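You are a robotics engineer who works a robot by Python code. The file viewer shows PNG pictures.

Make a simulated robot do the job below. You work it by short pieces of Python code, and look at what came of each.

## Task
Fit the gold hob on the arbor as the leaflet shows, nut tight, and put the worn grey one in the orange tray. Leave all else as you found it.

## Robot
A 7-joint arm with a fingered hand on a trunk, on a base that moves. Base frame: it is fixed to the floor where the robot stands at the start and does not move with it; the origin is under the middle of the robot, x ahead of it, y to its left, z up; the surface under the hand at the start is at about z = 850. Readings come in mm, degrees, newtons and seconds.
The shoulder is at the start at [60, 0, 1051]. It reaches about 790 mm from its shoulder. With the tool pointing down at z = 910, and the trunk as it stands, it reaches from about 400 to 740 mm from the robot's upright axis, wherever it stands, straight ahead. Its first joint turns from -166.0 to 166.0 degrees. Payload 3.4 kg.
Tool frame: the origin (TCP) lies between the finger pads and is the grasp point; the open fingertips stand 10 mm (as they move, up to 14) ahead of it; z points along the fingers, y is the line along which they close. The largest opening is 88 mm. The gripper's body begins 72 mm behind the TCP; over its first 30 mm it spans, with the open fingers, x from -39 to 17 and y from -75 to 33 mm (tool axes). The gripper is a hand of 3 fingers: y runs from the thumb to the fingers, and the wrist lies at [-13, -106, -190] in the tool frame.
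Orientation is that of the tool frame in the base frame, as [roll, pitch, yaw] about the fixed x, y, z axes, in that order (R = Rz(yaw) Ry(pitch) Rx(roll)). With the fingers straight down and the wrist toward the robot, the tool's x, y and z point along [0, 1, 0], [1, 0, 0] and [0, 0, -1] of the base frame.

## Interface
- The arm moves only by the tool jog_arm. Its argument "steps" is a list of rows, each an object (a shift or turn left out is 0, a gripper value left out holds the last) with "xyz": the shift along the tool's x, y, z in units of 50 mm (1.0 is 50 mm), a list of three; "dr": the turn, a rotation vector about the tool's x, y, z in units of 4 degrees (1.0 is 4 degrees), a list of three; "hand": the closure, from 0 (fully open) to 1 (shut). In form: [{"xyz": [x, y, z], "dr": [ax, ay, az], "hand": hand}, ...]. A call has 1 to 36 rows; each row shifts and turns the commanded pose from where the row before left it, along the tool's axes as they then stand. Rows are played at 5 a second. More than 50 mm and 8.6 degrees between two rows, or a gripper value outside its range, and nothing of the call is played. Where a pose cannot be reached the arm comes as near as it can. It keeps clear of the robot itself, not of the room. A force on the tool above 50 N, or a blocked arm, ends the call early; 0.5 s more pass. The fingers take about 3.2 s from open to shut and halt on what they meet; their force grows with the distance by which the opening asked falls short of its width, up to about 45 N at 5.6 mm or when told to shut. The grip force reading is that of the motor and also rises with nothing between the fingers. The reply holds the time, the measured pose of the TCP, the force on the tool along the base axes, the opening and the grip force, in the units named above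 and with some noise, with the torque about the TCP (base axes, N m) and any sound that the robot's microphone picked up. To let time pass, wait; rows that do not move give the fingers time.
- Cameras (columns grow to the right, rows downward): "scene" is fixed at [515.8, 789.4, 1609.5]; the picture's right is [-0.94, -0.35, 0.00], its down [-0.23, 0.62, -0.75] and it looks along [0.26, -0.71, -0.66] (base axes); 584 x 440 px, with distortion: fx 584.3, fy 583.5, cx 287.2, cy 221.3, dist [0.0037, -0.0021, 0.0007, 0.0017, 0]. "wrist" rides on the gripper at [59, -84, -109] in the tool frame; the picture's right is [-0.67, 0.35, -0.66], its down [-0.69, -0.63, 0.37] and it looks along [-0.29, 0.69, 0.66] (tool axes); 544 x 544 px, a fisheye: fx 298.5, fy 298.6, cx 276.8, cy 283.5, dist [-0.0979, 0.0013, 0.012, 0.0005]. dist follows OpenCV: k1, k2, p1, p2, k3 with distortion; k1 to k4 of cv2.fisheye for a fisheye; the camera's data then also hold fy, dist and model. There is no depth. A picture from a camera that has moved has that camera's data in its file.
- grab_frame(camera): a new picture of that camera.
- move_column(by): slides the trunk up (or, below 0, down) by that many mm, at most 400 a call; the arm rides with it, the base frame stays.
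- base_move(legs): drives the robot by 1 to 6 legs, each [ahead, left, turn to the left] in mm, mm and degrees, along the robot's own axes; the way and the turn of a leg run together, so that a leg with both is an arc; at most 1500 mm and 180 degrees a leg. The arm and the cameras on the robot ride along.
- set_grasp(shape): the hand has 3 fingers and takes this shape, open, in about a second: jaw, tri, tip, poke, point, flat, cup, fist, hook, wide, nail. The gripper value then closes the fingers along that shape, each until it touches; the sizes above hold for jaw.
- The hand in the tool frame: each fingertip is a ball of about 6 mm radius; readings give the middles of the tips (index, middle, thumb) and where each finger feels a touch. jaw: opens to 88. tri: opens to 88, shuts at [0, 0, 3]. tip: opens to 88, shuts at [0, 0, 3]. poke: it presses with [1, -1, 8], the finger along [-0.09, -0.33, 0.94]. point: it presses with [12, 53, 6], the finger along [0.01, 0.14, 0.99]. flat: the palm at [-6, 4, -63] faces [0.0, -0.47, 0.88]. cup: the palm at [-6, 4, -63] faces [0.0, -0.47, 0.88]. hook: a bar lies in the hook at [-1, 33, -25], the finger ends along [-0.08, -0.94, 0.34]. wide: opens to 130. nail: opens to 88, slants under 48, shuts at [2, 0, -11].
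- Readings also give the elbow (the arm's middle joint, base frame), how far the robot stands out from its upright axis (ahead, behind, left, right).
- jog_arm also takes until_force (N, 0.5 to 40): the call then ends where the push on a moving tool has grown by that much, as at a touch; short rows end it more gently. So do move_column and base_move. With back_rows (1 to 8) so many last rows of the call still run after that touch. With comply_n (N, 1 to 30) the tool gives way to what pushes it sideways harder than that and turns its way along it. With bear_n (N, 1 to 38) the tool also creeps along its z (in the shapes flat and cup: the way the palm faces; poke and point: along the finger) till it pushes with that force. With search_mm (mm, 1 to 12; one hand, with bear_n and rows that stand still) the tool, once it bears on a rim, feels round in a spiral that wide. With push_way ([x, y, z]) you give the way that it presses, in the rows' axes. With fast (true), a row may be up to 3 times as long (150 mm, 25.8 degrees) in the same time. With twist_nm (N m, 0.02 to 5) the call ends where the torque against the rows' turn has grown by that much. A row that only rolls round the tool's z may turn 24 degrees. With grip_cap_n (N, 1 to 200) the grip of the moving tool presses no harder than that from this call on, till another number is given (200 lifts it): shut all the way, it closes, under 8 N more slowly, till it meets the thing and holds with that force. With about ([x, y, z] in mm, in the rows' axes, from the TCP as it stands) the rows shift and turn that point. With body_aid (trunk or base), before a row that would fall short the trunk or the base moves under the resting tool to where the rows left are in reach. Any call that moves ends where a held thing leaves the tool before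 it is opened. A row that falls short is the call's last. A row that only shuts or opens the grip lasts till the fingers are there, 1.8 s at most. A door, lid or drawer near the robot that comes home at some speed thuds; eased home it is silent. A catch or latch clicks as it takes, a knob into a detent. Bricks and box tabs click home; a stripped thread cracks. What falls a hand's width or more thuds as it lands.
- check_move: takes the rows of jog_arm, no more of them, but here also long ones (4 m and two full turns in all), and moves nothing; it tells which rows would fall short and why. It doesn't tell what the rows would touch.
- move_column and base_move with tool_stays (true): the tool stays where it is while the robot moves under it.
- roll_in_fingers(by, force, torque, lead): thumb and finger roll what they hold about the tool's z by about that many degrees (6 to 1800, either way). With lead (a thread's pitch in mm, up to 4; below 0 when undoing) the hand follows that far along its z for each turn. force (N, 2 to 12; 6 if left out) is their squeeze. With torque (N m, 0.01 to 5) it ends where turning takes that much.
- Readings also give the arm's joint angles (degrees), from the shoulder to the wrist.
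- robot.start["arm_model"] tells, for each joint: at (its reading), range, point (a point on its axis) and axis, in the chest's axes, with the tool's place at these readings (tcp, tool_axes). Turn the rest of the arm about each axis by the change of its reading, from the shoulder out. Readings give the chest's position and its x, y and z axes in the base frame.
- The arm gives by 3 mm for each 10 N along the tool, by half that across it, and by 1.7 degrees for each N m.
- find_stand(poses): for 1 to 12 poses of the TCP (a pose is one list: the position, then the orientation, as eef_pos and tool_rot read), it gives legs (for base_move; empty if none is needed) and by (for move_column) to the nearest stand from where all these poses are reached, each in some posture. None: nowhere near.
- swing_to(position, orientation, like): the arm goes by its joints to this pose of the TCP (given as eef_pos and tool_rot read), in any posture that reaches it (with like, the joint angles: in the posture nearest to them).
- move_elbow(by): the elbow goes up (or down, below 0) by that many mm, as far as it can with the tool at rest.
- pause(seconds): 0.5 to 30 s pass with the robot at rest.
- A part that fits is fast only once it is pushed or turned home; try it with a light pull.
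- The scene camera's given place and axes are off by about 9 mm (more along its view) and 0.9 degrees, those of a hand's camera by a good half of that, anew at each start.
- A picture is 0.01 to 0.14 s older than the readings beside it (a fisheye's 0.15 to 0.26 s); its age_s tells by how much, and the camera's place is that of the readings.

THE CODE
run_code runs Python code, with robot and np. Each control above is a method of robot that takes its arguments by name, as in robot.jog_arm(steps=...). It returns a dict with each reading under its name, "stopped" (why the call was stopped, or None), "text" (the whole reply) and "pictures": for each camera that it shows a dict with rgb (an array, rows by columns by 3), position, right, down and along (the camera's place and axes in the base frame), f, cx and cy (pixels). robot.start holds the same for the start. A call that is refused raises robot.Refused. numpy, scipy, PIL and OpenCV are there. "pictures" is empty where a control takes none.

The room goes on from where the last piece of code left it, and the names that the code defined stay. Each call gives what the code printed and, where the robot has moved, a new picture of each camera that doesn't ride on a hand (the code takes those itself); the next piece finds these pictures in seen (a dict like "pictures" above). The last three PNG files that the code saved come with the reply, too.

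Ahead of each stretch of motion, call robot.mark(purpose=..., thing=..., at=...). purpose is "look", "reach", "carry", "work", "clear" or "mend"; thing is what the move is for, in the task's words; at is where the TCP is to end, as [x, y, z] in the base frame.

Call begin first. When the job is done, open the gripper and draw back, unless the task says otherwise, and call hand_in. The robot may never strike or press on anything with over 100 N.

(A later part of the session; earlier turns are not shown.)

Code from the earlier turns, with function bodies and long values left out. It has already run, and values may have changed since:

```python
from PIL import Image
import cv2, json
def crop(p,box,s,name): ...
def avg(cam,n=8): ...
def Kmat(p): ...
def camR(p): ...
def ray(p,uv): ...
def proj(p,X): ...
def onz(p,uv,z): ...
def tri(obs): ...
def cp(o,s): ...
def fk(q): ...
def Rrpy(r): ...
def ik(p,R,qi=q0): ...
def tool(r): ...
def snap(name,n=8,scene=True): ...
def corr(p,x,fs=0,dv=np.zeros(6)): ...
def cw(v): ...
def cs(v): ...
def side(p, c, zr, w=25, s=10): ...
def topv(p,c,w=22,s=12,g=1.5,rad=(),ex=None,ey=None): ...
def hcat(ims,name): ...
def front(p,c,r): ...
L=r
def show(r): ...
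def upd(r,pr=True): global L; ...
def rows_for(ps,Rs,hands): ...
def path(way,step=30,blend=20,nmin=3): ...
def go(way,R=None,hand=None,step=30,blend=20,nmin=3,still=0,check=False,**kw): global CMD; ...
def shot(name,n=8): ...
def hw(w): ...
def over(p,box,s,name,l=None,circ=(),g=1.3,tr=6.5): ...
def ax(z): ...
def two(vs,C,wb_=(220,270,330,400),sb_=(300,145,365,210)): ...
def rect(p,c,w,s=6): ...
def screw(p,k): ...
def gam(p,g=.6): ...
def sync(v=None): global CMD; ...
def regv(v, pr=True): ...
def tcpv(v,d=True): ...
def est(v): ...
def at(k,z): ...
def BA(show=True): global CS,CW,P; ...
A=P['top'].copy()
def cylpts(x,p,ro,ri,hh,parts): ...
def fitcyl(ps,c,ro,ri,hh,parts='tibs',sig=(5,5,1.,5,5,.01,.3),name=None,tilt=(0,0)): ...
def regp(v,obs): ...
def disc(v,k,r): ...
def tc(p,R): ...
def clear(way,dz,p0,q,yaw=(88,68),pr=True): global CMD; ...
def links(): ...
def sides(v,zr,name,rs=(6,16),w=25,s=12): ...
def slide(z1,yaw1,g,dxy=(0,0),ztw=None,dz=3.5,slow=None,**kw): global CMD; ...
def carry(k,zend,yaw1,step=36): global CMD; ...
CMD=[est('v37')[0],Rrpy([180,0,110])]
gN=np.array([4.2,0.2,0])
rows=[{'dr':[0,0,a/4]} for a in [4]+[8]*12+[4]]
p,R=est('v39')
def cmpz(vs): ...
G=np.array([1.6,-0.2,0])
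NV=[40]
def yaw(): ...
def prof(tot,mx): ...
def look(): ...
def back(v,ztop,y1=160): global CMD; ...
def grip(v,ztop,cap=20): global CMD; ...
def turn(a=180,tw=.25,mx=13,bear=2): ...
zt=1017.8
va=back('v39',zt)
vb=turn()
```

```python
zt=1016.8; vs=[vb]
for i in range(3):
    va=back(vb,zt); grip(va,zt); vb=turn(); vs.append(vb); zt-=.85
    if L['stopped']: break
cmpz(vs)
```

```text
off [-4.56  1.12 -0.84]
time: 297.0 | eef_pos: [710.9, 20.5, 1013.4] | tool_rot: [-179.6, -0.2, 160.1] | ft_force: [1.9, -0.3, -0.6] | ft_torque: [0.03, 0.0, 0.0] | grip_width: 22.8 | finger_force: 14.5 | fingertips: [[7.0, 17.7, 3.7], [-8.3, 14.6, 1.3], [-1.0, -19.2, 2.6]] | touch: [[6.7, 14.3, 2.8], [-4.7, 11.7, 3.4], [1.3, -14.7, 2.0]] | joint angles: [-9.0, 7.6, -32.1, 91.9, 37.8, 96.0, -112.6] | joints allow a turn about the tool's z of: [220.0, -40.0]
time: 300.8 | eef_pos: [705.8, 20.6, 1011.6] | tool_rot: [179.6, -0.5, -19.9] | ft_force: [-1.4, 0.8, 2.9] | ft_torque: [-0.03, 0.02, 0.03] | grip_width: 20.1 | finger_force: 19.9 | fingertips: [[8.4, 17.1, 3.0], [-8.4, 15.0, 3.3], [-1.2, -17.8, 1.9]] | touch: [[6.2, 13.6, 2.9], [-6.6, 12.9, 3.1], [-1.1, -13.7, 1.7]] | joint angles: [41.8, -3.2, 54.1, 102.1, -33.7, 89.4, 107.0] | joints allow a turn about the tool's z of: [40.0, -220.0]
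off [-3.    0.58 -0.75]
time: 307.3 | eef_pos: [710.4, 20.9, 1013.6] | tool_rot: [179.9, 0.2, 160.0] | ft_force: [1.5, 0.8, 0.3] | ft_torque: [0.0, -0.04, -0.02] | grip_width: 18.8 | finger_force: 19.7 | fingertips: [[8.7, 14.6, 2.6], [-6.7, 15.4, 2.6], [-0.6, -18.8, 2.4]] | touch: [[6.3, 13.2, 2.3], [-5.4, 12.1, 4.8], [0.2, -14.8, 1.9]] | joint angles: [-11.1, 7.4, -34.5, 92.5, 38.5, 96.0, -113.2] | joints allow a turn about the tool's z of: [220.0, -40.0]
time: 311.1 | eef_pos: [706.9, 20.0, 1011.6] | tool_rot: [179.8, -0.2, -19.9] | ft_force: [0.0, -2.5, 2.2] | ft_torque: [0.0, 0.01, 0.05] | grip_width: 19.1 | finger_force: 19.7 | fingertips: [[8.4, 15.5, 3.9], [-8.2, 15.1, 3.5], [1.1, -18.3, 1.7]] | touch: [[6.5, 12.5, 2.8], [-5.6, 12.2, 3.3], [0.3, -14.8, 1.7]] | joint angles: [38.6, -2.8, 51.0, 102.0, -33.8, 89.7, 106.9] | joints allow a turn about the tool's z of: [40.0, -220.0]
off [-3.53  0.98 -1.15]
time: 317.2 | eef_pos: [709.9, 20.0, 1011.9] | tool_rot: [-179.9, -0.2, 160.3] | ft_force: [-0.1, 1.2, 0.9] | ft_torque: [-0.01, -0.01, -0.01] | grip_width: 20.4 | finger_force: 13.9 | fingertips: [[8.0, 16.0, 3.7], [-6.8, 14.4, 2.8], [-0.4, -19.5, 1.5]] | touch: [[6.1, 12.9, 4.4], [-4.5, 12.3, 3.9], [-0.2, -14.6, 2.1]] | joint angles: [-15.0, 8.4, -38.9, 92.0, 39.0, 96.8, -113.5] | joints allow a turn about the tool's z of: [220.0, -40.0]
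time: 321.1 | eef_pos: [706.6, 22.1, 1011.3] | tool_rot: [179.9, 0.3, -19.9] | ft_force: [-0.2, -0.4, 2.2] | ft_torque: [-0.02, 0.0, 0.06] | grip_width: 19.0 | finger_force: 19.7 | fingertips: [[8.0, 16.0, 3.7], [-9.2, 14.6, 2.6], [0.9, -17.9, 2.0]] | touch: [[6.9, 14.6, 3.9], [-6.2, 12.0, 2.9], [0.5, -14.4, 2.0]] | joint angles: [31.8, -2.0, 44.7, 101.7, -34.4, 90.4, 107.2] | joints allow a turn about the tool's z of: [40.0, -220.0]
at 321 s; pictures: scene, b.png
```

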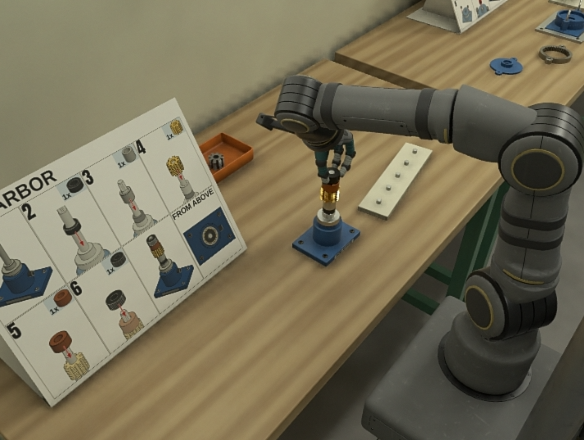

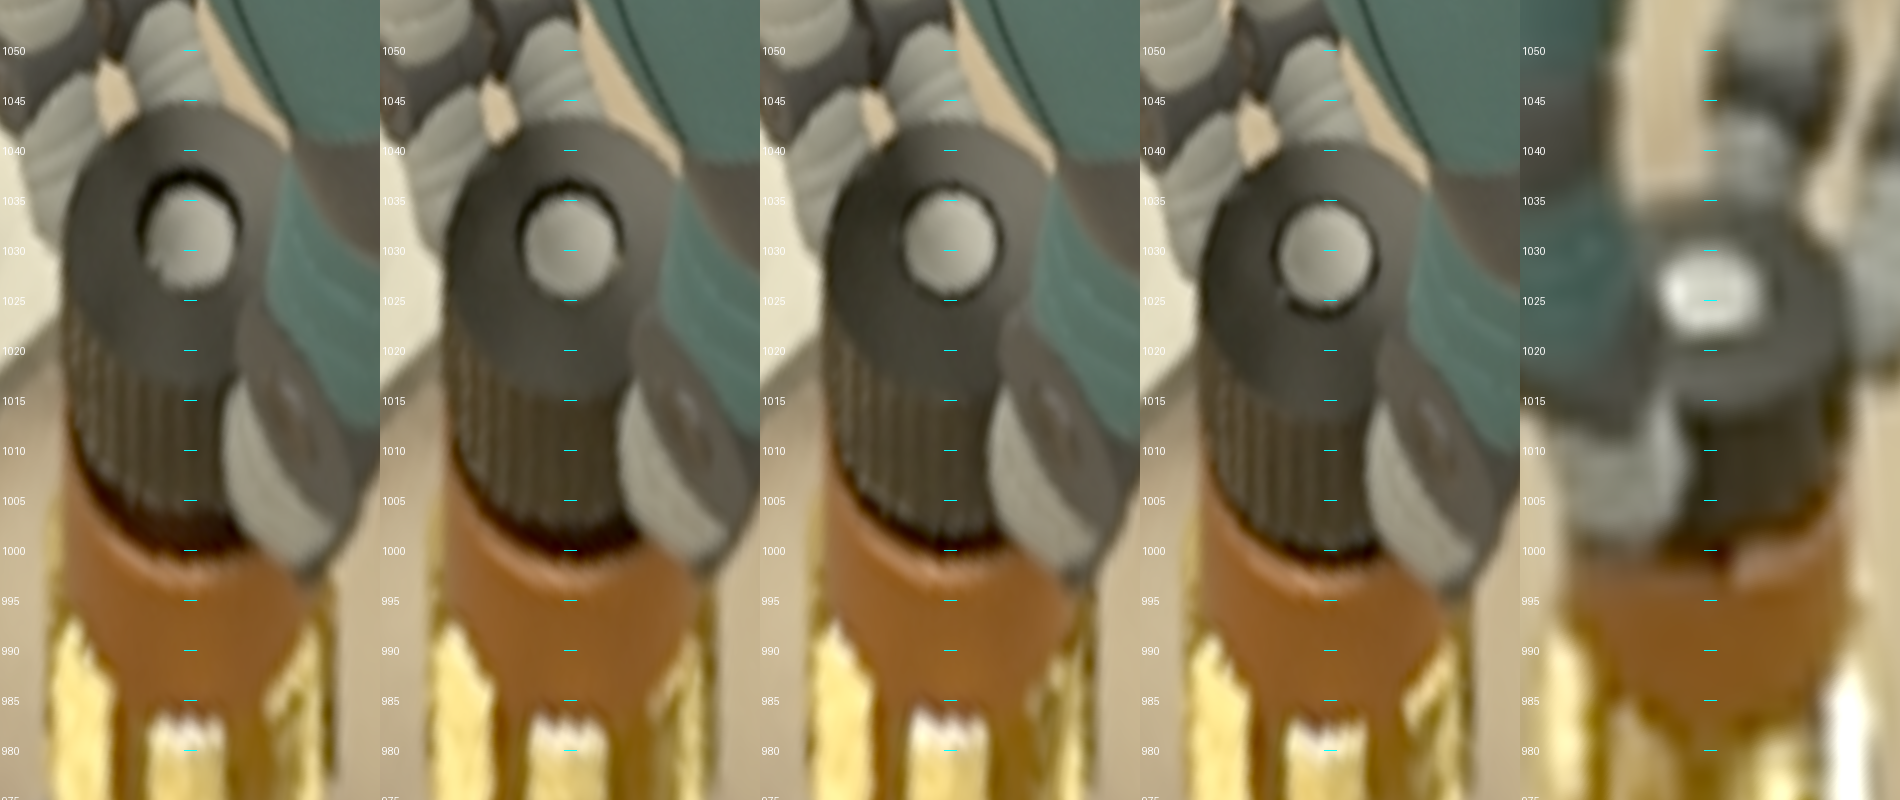

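```python
def back(v,ztop,y1=160):
    global CMD
    CMD=list(est(v)); R=Rrpy([180,0,yaw()])
    rows=[{'hand':hw(42)}]+rows_for([tc(ax(ztop-2.6),R)],[R],[None])+[{'dr':[0,0,float(a/4)]} for a in prof(yaw()-y1,17)]
    r=upd(robot.jog_arm(steps=rows,about=[float(g) for g in G]),False); assert not r['stopped'],r['text']
    return look()
vs=[vb]
for i in range(3):
    va=back(vb,zt); grip(va,zt,25); vb=turn(mx=13 if i<2 else 8); vs.append(vb); zt-=.85
    if L['stopped']: break
cmpz(vs)
```

```text
off [ 1.16 -0.22 -0.77]
time: 327.9 | eef_pos: [711.1, 20.2, 1011.9] | tool_rot: [179.9, -0.2, 160.1] | ft_force: [1.2, -1.2, 0.4] | ft_torque: [0.02, -0.02, -0.03] | grip_width: 20.0 | finger_force: 17.5 | fingertips: [[7.6, 17.4, 3.3], [-6.6, 17.0, 3.0], [0.4, -18.6, 2.4]] | touch: [[6.5, 14.2, 2.2], [-4.9, 13.1, 4.6], [-0.5, -13.7, 3.2]] | joint angles: [-18.2, 8.7, -42.7, 92.3, 39.6, 97.0, -114.1] | joints allow a turn about the tool's z of: [220.0, -40.0]
time: 331.7 | eef_pos: [706.5, 21.5, 1010.3] | tool_rot: [179.9, 0.0, -19.8] | ft_force: [2.4, 2.9, 3.0] | ft_torque: [-0.01, -0.01, 0.0] | grip_width: 17.7 | finger_force: 24.9 | fingertips: [[6.5, 16.8, 4.8], [-9.9, 14.5, 3.4], [1.3, -18.2, 3.0]] | touch: [[4.8, 13.8, 3.7], [-6.1, 11.7, 4.9], [0.9, -15.8, 3.1]] | joint angles: [30.1, -2.3, 42.9, 102.0, -34.4, 90.0, 107.3] | joints allow a turn about the tool's z of: [40.0, -220.0]
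off [-0.38 -0.76 -1.79]
time: 339.5 | eef_pos: [709.5, 19.6, 1010.1] | tool_rot: [179.8, -0.1, 159.8] | ft_force: [0.2, -1.5, -0.7] | ft_torque: [0.02, -0.02, -0.01] | grip_width: 21.7 | finger_force: 17.6 | fingertips: [[7.1, 16.7, 3.3], [-7.2, 15.9, 2.9], [0.2, -18.3, 2.3]] | touch: [[6.6, 13.4, 3.1], [-4.6, 13.5, 3.3], [-0.3, -15.5, 1.8]] | joint angles: [-19.7, 8.7, -44.4, 92.7, 40.0, 96.8, -114.2] | joints allow a turn about the tool's z of: [220.0, -40.0]
time: 343.3 | eef_pos: [706.0, 20.5, 1009.4] | tool_rot: [179.8, 0.0, -20.0] | ft_force: [2.0, 2.2, 3.6] | ft_torque: [0.02, 0.02, 0.03] | grip_width: 20.9 | finger_force: 24.7 | fingertips: [[8.1, 17.3, 2.5], [-7.2, 15.9, 2.9], [0.2, -18.3, 2.3]] | touch: [[6.6, 14.3, 2.9], [-5.0, 13.1, 4.1], [-0.2, -13.8, 1.9]] | joint angles: [29.0, -2.1, 41.9, 102.1, -34.4, 90.0, 107.6] | joints allow a turn about the tool's z of: [40.0, -220.0]
off [ 0.71 -0.07 -0.6 ]
time: 350.4 | eef_pos: [710.2, 20.0, 1009.5] | tool_rot: [-179.9, 0.2, 160.0] | ft_force: [0.6, -2.6, -0.5] | ft_torque: [-0.02, -0.01, -0.04] | grip_width: 20.5 | finger_force: 24.7 | fingertips: [[7.2, 17.1, 2.7], [-7.8, 15.6, 2.6], [-0.2, -17.3, 2.1]] | touch: [[5.8, 14.3, 3.1], [-4.9, 14.4, 5.2], [0.8, -14.2, 1.9]] | joint angles: [-20.9, 8.3, -45.6, 93.3, 39.7, 96.3, -114.7] | joints allow a turn about the tool's z of: [220.0, -40.0]
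time: 355.9 | eef_pos: [707.1, 21.2, 1007.9] | tool_rot: [179.8, -0.6, -20.1] | ft_force: [3.2, 0.8, 0.6] | ft_torque: [-0.02, 0.02, 0.0] | grip_width: 20.1 | finger_force: 24.8 | fingertips: [[7.5, 17.9, 3.2], [-7.3, 16.2, 2.9], [1.2, -17.0, 2.0]] | touch: [[6.1, 14.7, 2.5], [-4.4, 13.6, 4.8], [1.1, -13.4, 2.2]] | joint angles: [31.3, -2.8, 44.1, 102.8, -34.1, 89.3, 107.9] | joints allow a turn about the tool's z of: [40.0, -220.0]
at 356 s; pictures: scene, b.png
```

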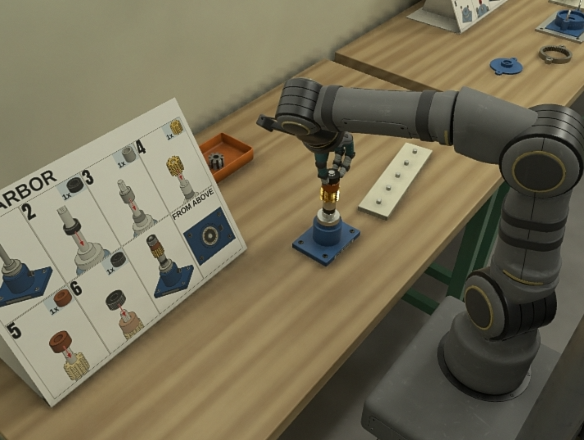

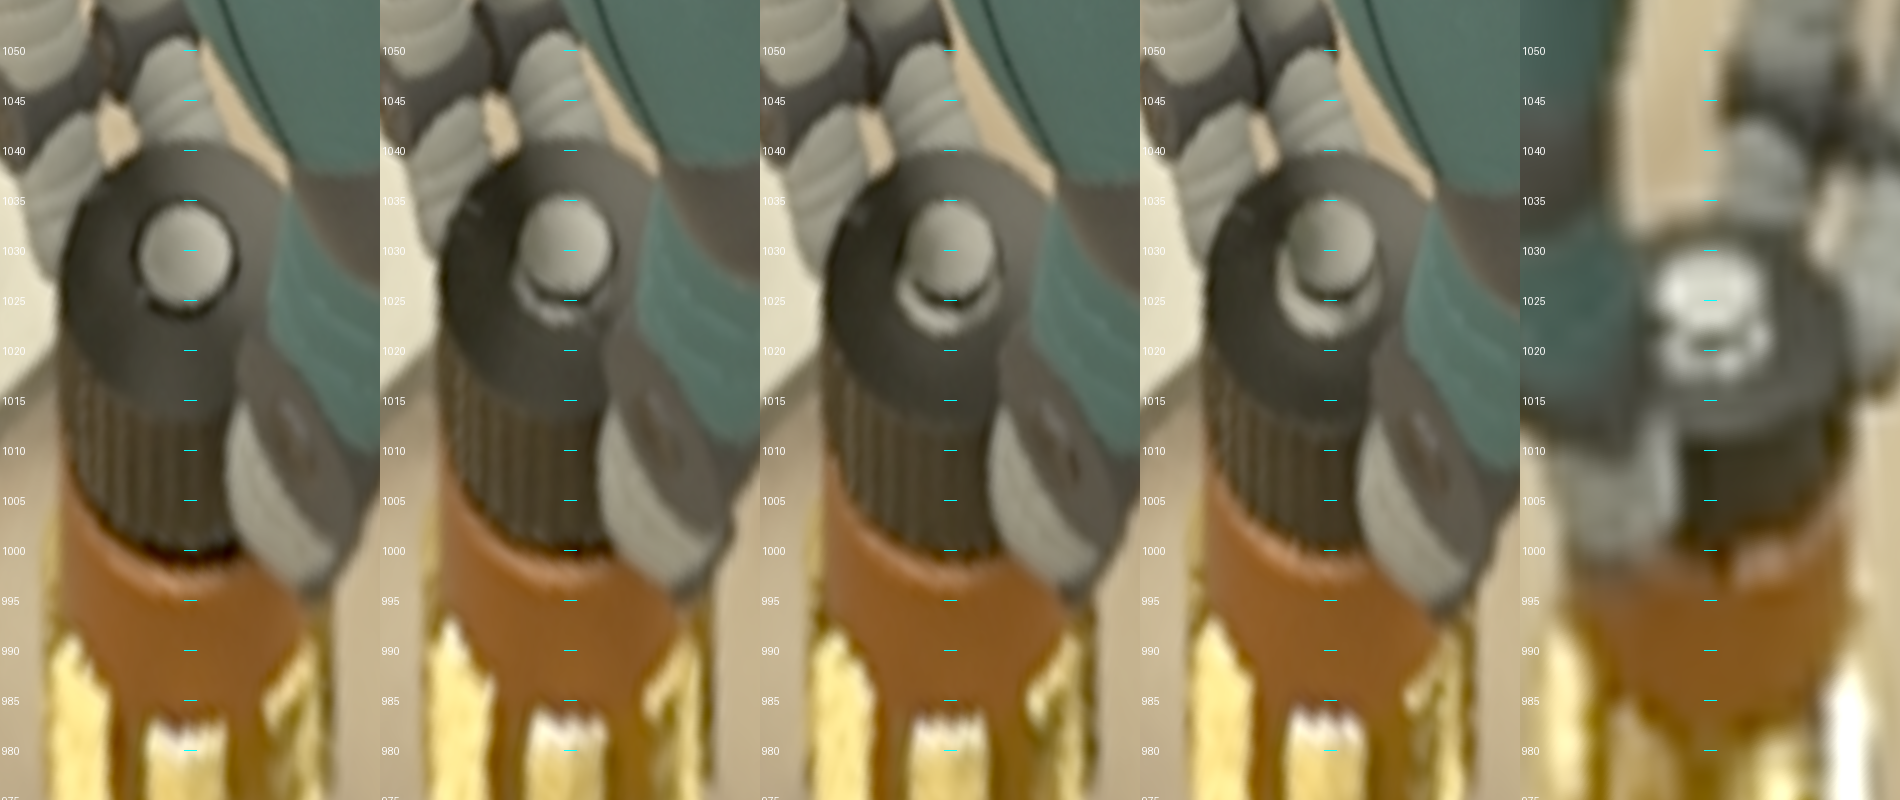

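```python
zt=1012.6
va=back(vb,zt,135); grip(va,zt,30); vb=turn(a=150,tw=.3,mx=5.5,bear=None); cmpz(['v4',va,vb])
```

```text
off [-1.66 -0.2  -0.7 ]
time: 362.4 | eef_pos: [708.7, 18.0, 1008.9] | tool_rot: [179.9, 0.1, 134.9] | ft_force: [-0.6, -0.6, 0.2] | ft_torque: [-0.01, -0.03, -0.02] | grip_width: 21.1 | finger_force: 23.3 | fingertips: [[6.7, 17.1, 3.4], [-8.0, 15.8, 2.6], [0.5, -17.8, 2.0]] | touch: [[6.4, 14.7, 3.4], [-4.8, 13.4, 5.2], [0.0, -15.6, 1.9]] | joint angles: [-20.3, -4.5, -40.8, 104.0, 34.9, 77.5, -91.1] | joints allow a turn about the tool's z of: [200.0, -60.0]
time: 369.8 | eef_pos: [705.0, 21.7, 1008.0] | tool_rot: [179.8, 0.3, -14.7] | ft_force: [-4.6, 0.4, 0.5] | ft_torque: [-0.03, 0.02, 0.24] | grip_width: 18.4 | finger_force: 30.2 | fingertips: [[7.4, 16.2, 2.9], [-7.0, 14.7, 4.2], [-1.8, -17.3, 1.7]] | touch: [[7.8, 14.2, 2.6], [-3.3, 12.2, 5.0], [-0.5, -13.5, 1.9]] | joint angles: [31.9, -5.3, 43.4, 104.6, -33.2, 85.8, 101.8] | joints allow a turn about the tool's z of: [50.0, -210.0]
at 370 s; pictures: scene, b.png
```

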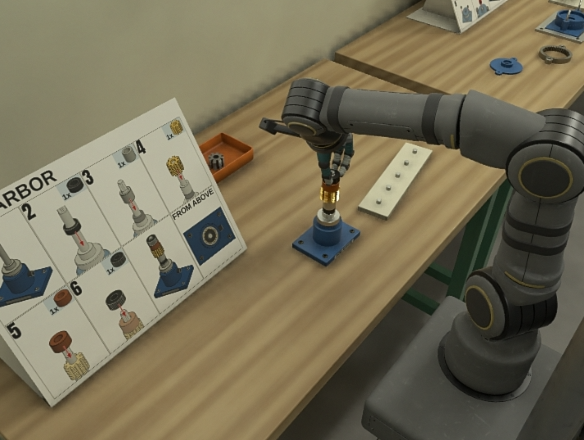

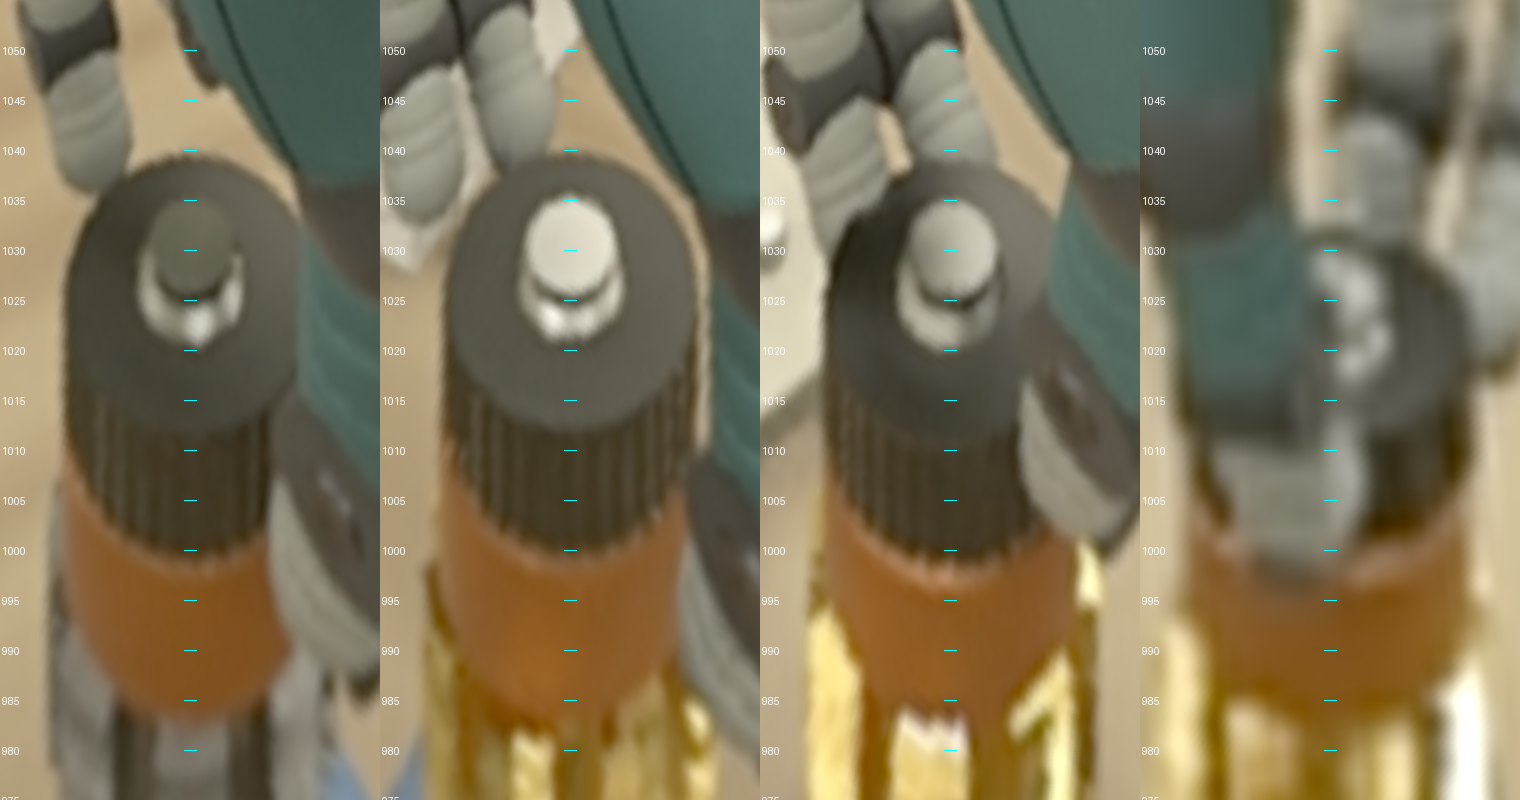

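```python
vp=vb
rows=[{'dr':[0,0,.6]}]*8+[{'xyz':[0,0,0]}]*2
upd(robot.jog_arm(steps=rows,about=[2.5,0,0],twist_nm=.3)); vb=look(); cmpz([vp,vb])
```

```text
time: 372.4 | eef_pos: [702.4, 24.9, 1008.8] | tool_rot: [179.6, 0.3, -34.5] | ft_force: [-15.2, 9.1, -0.1] | mean force: [-15.06, 8.92, -0.03] | ft_torque: [-0.03, 0.11, -0.12] | grip_width: 15.8 | finger_force: 30.0 | fingertips: [[9.4, 18.1, 3.8], [-8.9, 8.7, -0.5], [-4.6, -13.1, 1.1]] | touch: [[8.6, 14.7, 3.1], [-5.2, 5.8, 5.0], [-2.3, -10.4, 0.9]] | joint angles: [29.5, 5.3, 45.2, 96.2, -35.0, 100.7, 121.8] | joints allow a turn about the tool's z of: [30.0, -230.0]
at 372 s; pictures: scene, b.png
```

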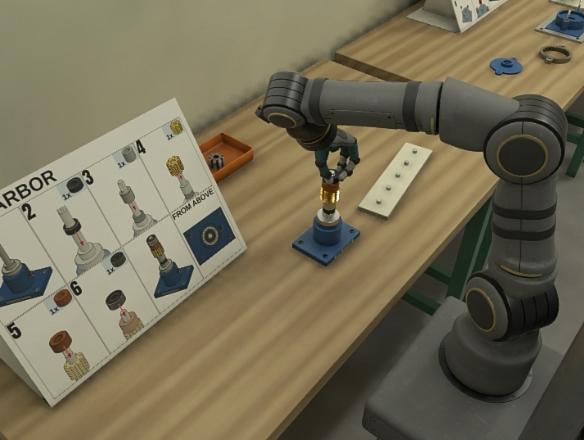

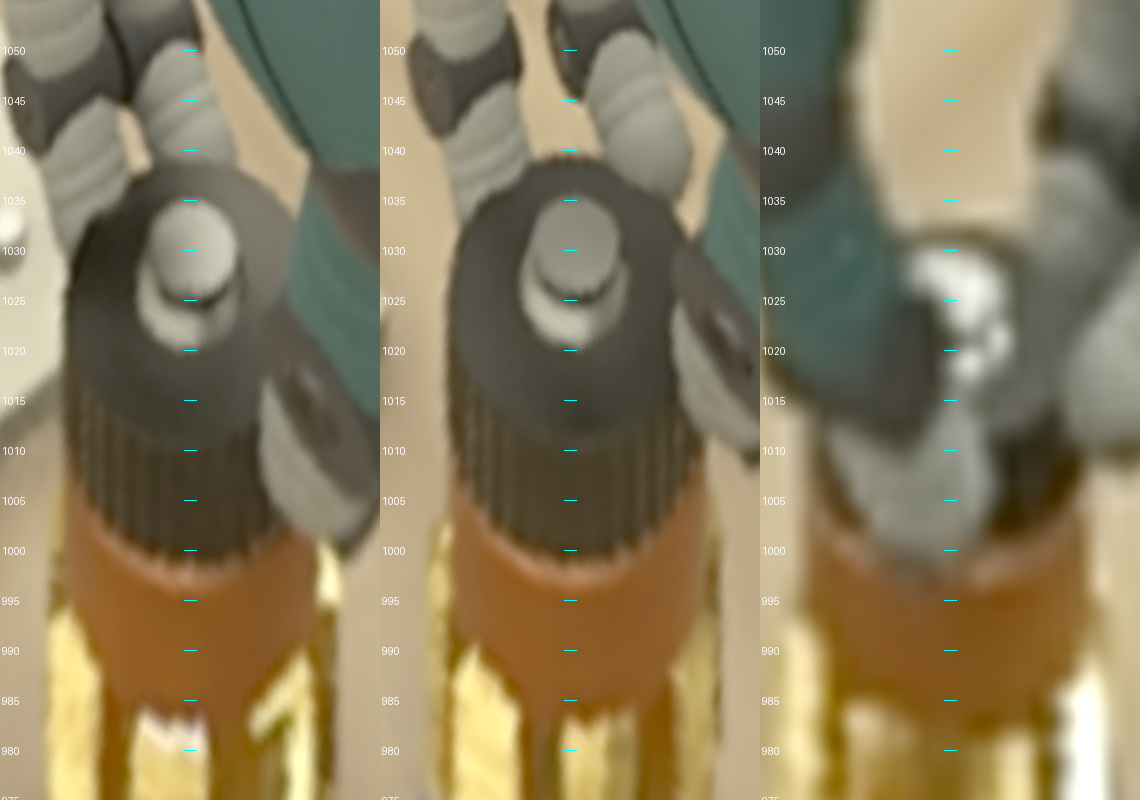

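```python
G=np.array([0.3,-0.3,0]); zt=1011.9
va=back(vb,zt,90); grip(va,zt,35); v0_=look(); p,R=est(v0_); print(p,R.T@(A-p))
def unwrap(v,z0=975,z1=1014,r=14.65,s=12):
    p=cw(v); d=p['position'][:2]-A[:2]; a0=round(np.degrees(np.arctan2(d[1],d[0])))
    an=np.radians(np.arange(60,200,.125)); zs=np.arange(z1,z0,-1/8); U,Z=np.meshgrid(an,zs)
    x=fitcyl([p],A,4.8,4.8,1,parts='t',sig=(5,5,.01,.01,.01,.3,.01))
    X=np.c_[x[0]+r*np.cos(U.ravel()),x[1]+r*np.sin(U.ravel()),Z.ravel()]; uv=proj(p,X).astype(np.float32).reshape(*U.shape,2)
    return cv2.remap((255*(p['rgb']/255)**.5).astype(np.float32),uv[...,0],uv[...,1],cv2.INTER_CUBIC)
cmpz(['v4',va,v0_])
Image.fromarray(np.clip(np.vstack([unwrap(v) for v in ('v4',va,v0_)]),0,255).astype(np.uint8)).save('a.png')
```

```text
off [ 4.69 -4.39 -0.03]
time: 380.6 | eef_pos: [708.8, 20.7, 1008.7] | tool_rot: [179.5, 0.0, 89.9] | ft_force: [-1.4, -1.2, 0.3] | ft_torque: [-0.08, -0.11, -0.01] | grip_width: 15.1 | finger_force: 35.4 | fingertips: [[10.4, 15.9, 3.0], [-7.0, 16.0, 4.3], [0.6, -18.2, 2.0]] | touch: [[8.5, 11.1, 3.1], [-5.6, 13.5, 6.5], [1.1, -15.1, 2.0]] | joint angles: [-7.2, -21.8, -18.4, 120.3, 14.8, 48.4, -36.9] | joints allow a turn about the tool's z of: [150.0, -110.0]
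[ 708.86   18.74 1008.58] [ 1.81 -0.32 -6.66]
at 381 s; pictures: scene, b.png, a.png
```

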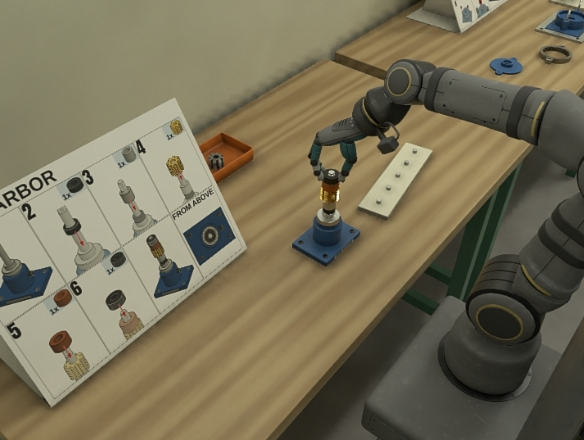

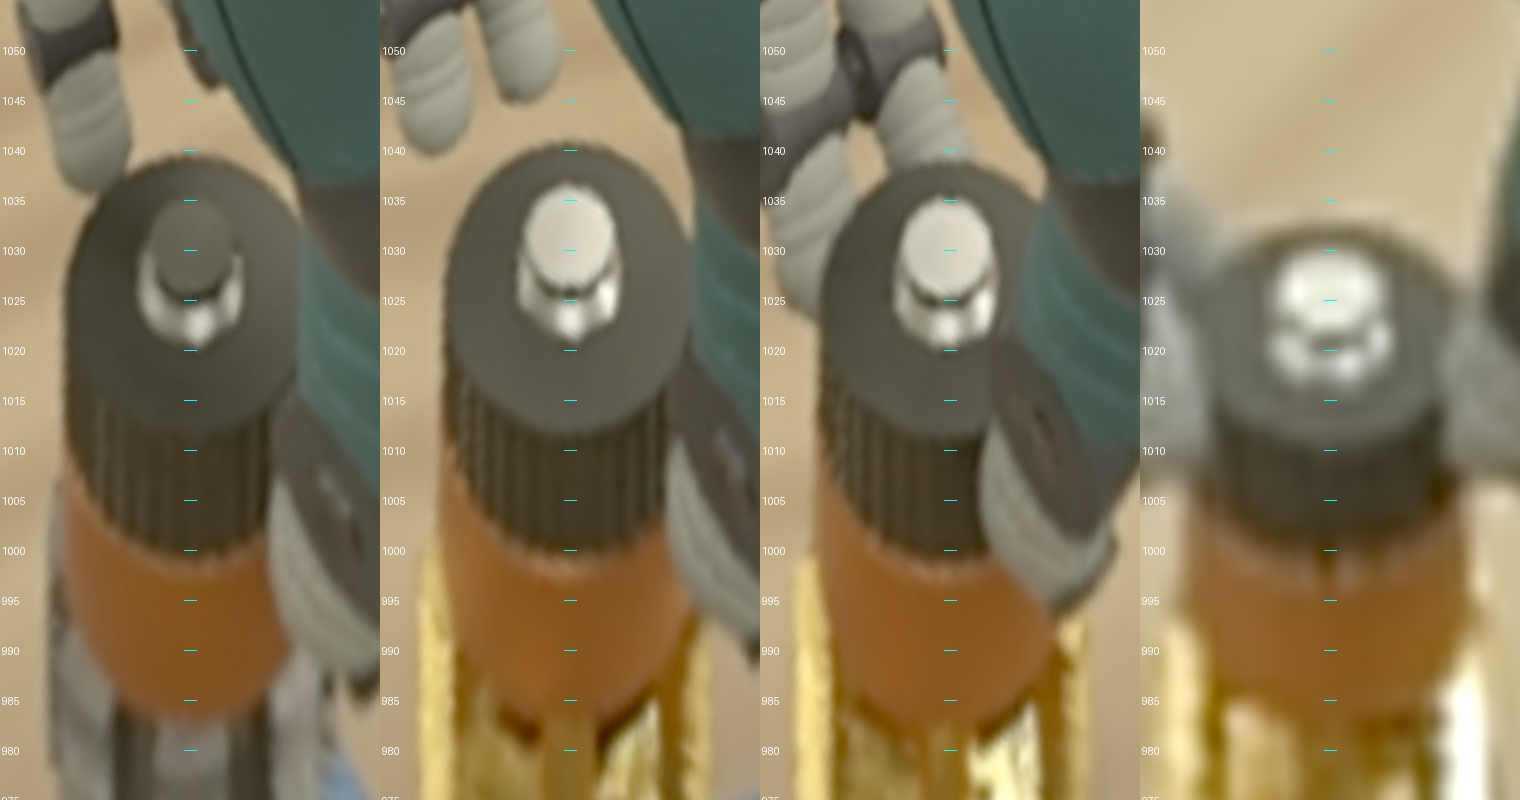

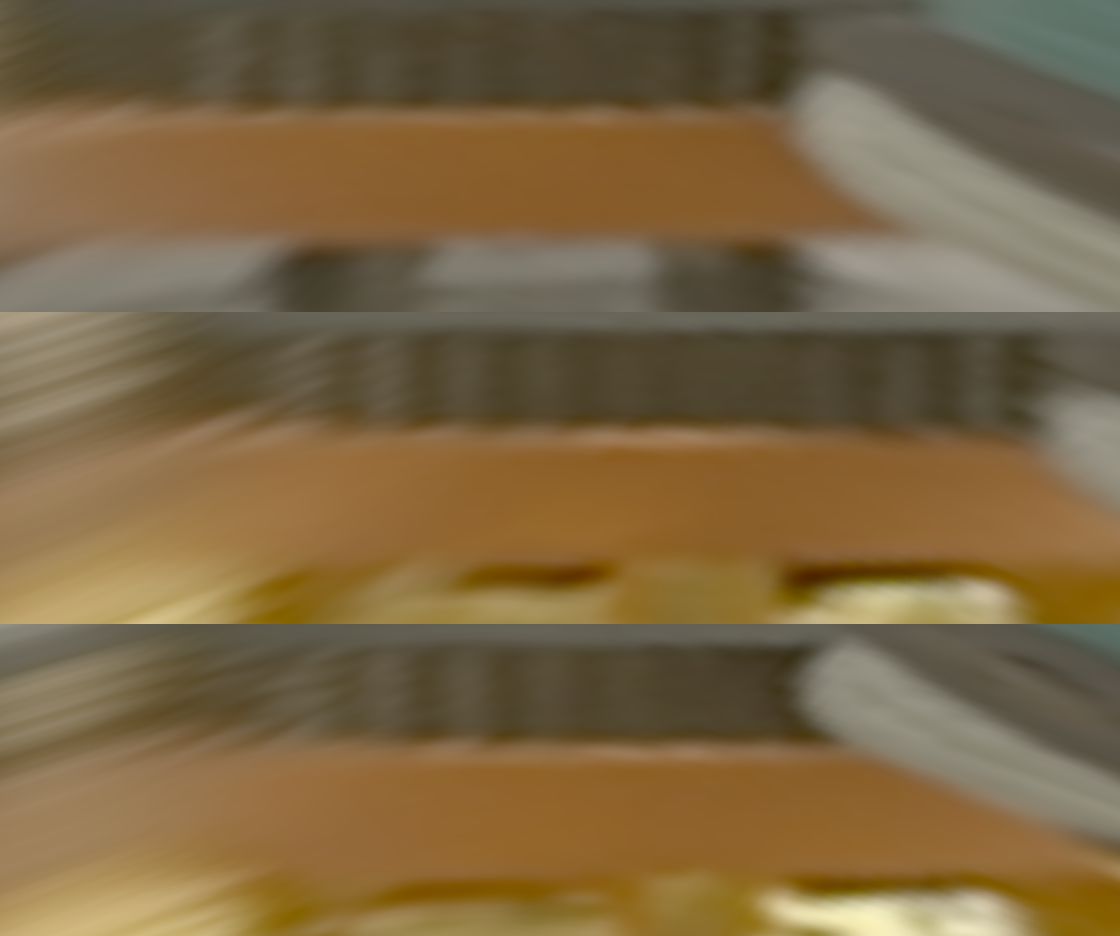

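```python
rows=[{'dr':[0,0,.5]}]*7+[{'xyz':[0,0,0]}]*2
upd(robot.jog_arm(steps=rows,about=[1,0,0],twist_nm=.45)); v1_=look(); p,R=est(v1_); print(p,R.T@(A-p)); cmpz([v0_,v1_])
```

```text
time: 383.3 | eef_pos: [709.1, 20.0, 1008.9] | tool_rot: [179.6, -0.3, 76.6] | ft_force: [0.7, 0.4, 0.2] | mean force: [0.8, 0.14, 0.18] | ft_torque: [-0.01, -0.09, 0.1] | grip_width: 15.1 | finger_force: 35.1 | fingertips: [[5.4, 16.2, 3.9], [-9.8, 14.0, 4.0], [-3.9, -18.1, 1.9]] | touch: [[3.9, 13.1, 3.5], [-8.3, 11.3, 3.8], [-3.3, -15.0, 1.8]] | joint angles: [-0.5, -23.6, -9.2, 122.4, 7.3, 44.9, -17.6] | joints allow a turn about the tool's z of: [140.0, -120.0]
[ 709.19   19.99 1008.88] [ 0.43 -0.77 -6.36]
at 383 s; pictures: scene, b.png
```

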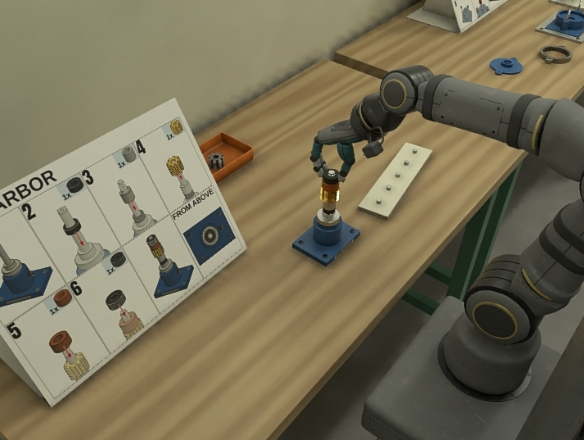

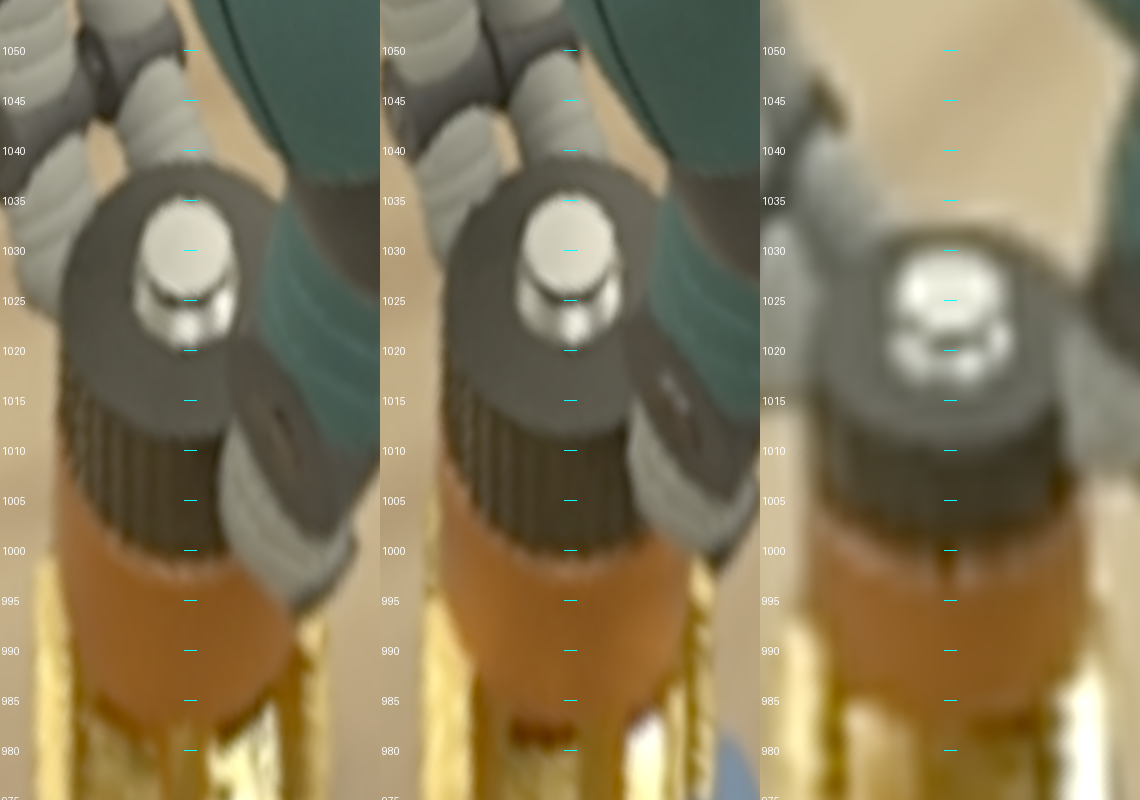

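```python
rows=[{'dr':[0,0,.5],'xyz':[1.2/7/50,0,0]}]*7+[{'xyz':[0,0,0]}]*2
upd(robot.jog_arm(steps=rows,twist_nm=.4)); v2_=look(); p,R=est(v2_); print(p,R.T@(A-p)); cmpz([v1_,v2_])
Image.fromarray(np.clip(np.vstack([unwrap(v) for v in (v0_,v1_,v2_)]),0,255).astype(np.uint8)).save('a.png')
```

```text
time: 385.6 | eef_pos: [708.3, 20.0, 1007.9] | tool_rot: [179.7, -0.3, 62.5] | ft_force: [1.0, -4.3, 0.3] | mean force: [1.6, -2.8, -0.03] | ft_torque: [-0.05, -0.14, 0.23] | grip_width: 14.1 | finger_force: 35.6 | fingertips: [[7.3, 14.5, 2.9], [-9.9, 12.8, 4.1], [-4.7, -17.3, 1.6]] | touch: [[6.2, 12.6, 2.8], [-7.5, 11.0, 4.9], [-4.5, -13.6, 1.9]] | joint angles: [7.6, -24.8, 1.6, 123.6, -1.4, 43.9, 3.9] | joints allow a turn about the tool's z of: [120.0, -130.0]
[ 708.85   19.94 1008.47] [ 0.42 -0.57 -6.77]
at 386 s; pictures: scene, b.png, a.png
```

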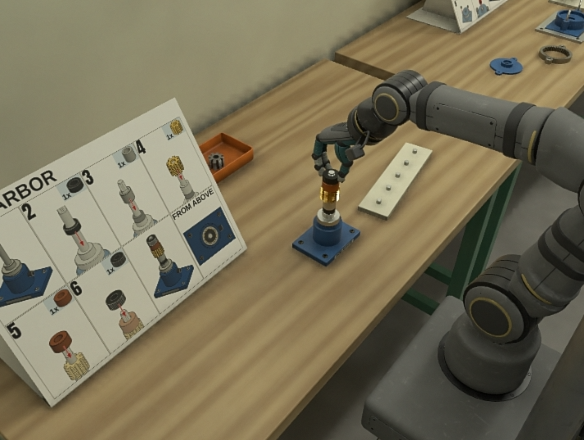

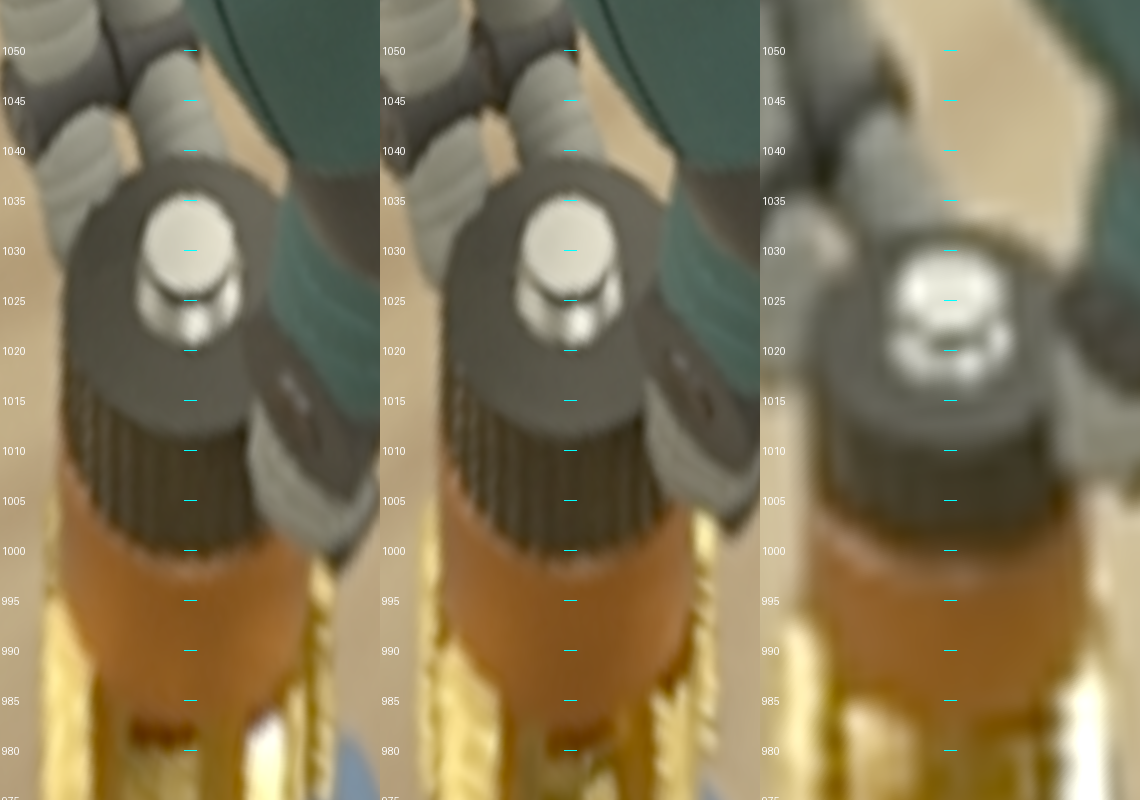

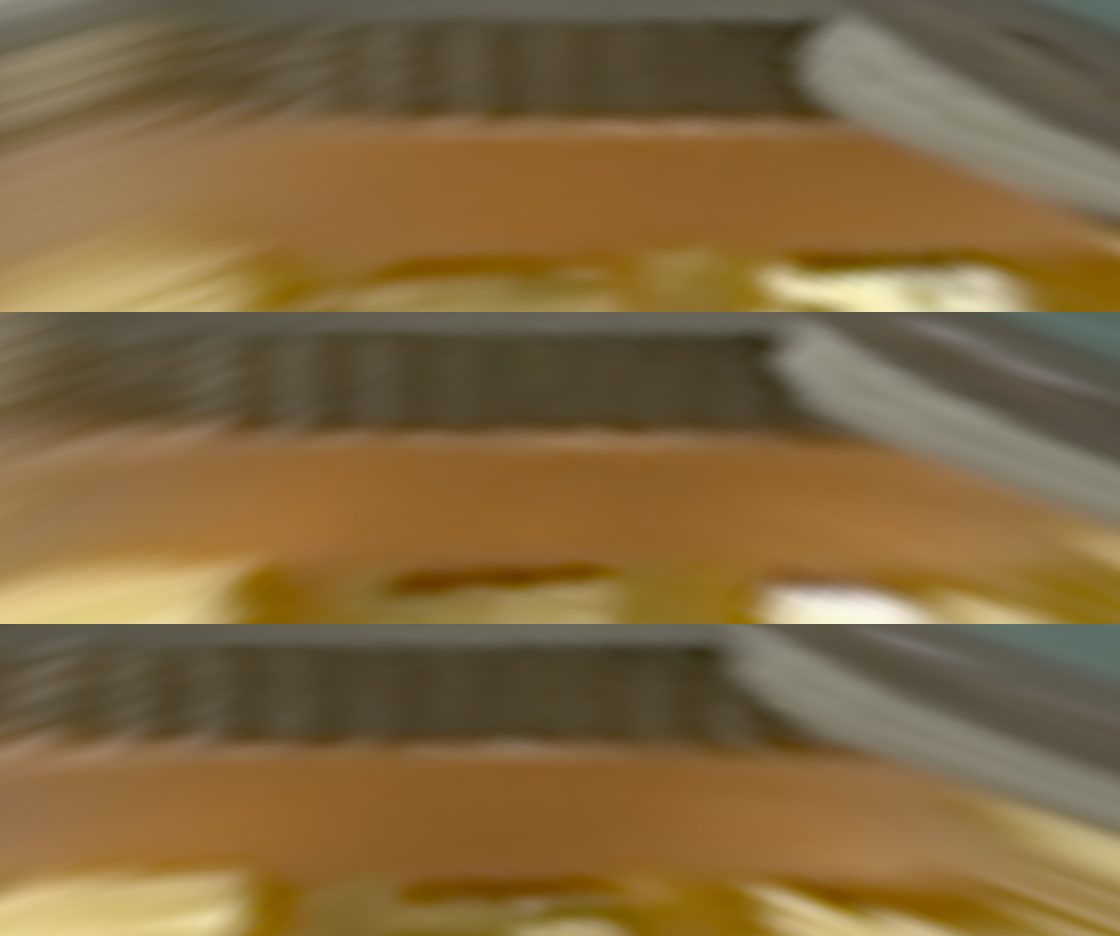

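```python
rows=[{'dr':[0,0,.5],'xyz':[3.0/7/50,0,0]}]*7+[{'xyz':[0,0,0]}]*2
upd(robot.jog_arm(steps=rows,twist_nm=.3)); v3_=look(); p,R=est(v3_); print(p,R.T@(A-p)); cmpz([v2_,v3_])
Image.fromarray(np.clip(np.vstack([unwrap(v) for v in (v1_,v2_,v3_)]),0,255).astype(np.uint8)).save('a.png')
```

```text
time: 387.8 | eef_pos: [708.2, 18.0, 1007.1] | tool_rot: [179.7, -0.2, 48.0] | ft_force: [-3.7, -14.2, -3.8] | mean force: [-5.04, -15.42, -2.56] | ft_torque: [-0.06, -0.11, -0.01] | grip_width: 14.9 | finger_force: 35.3 | fingertips: [[0.6, 15.5, 2.9], [-8.7, 12.8, 2.5], [-10.7, -15.5, 1.0]] | touch: [[0.7, 13.1, 3.5], [-6.9, 10.5, 5.4], [-9.0, -12.0, 1.2]] | joint angles: [15.8, -24.8, 12.9, 123.0, -9.9, 46.4, 25.7] | joints allow a turn about the tool's z of: [110.0, -150.0]
[ 708.3    18.28 1008.49] [ 1.85 -1.35 -6.75]
at 388 s; pictures: scene, b.png, a.png
```

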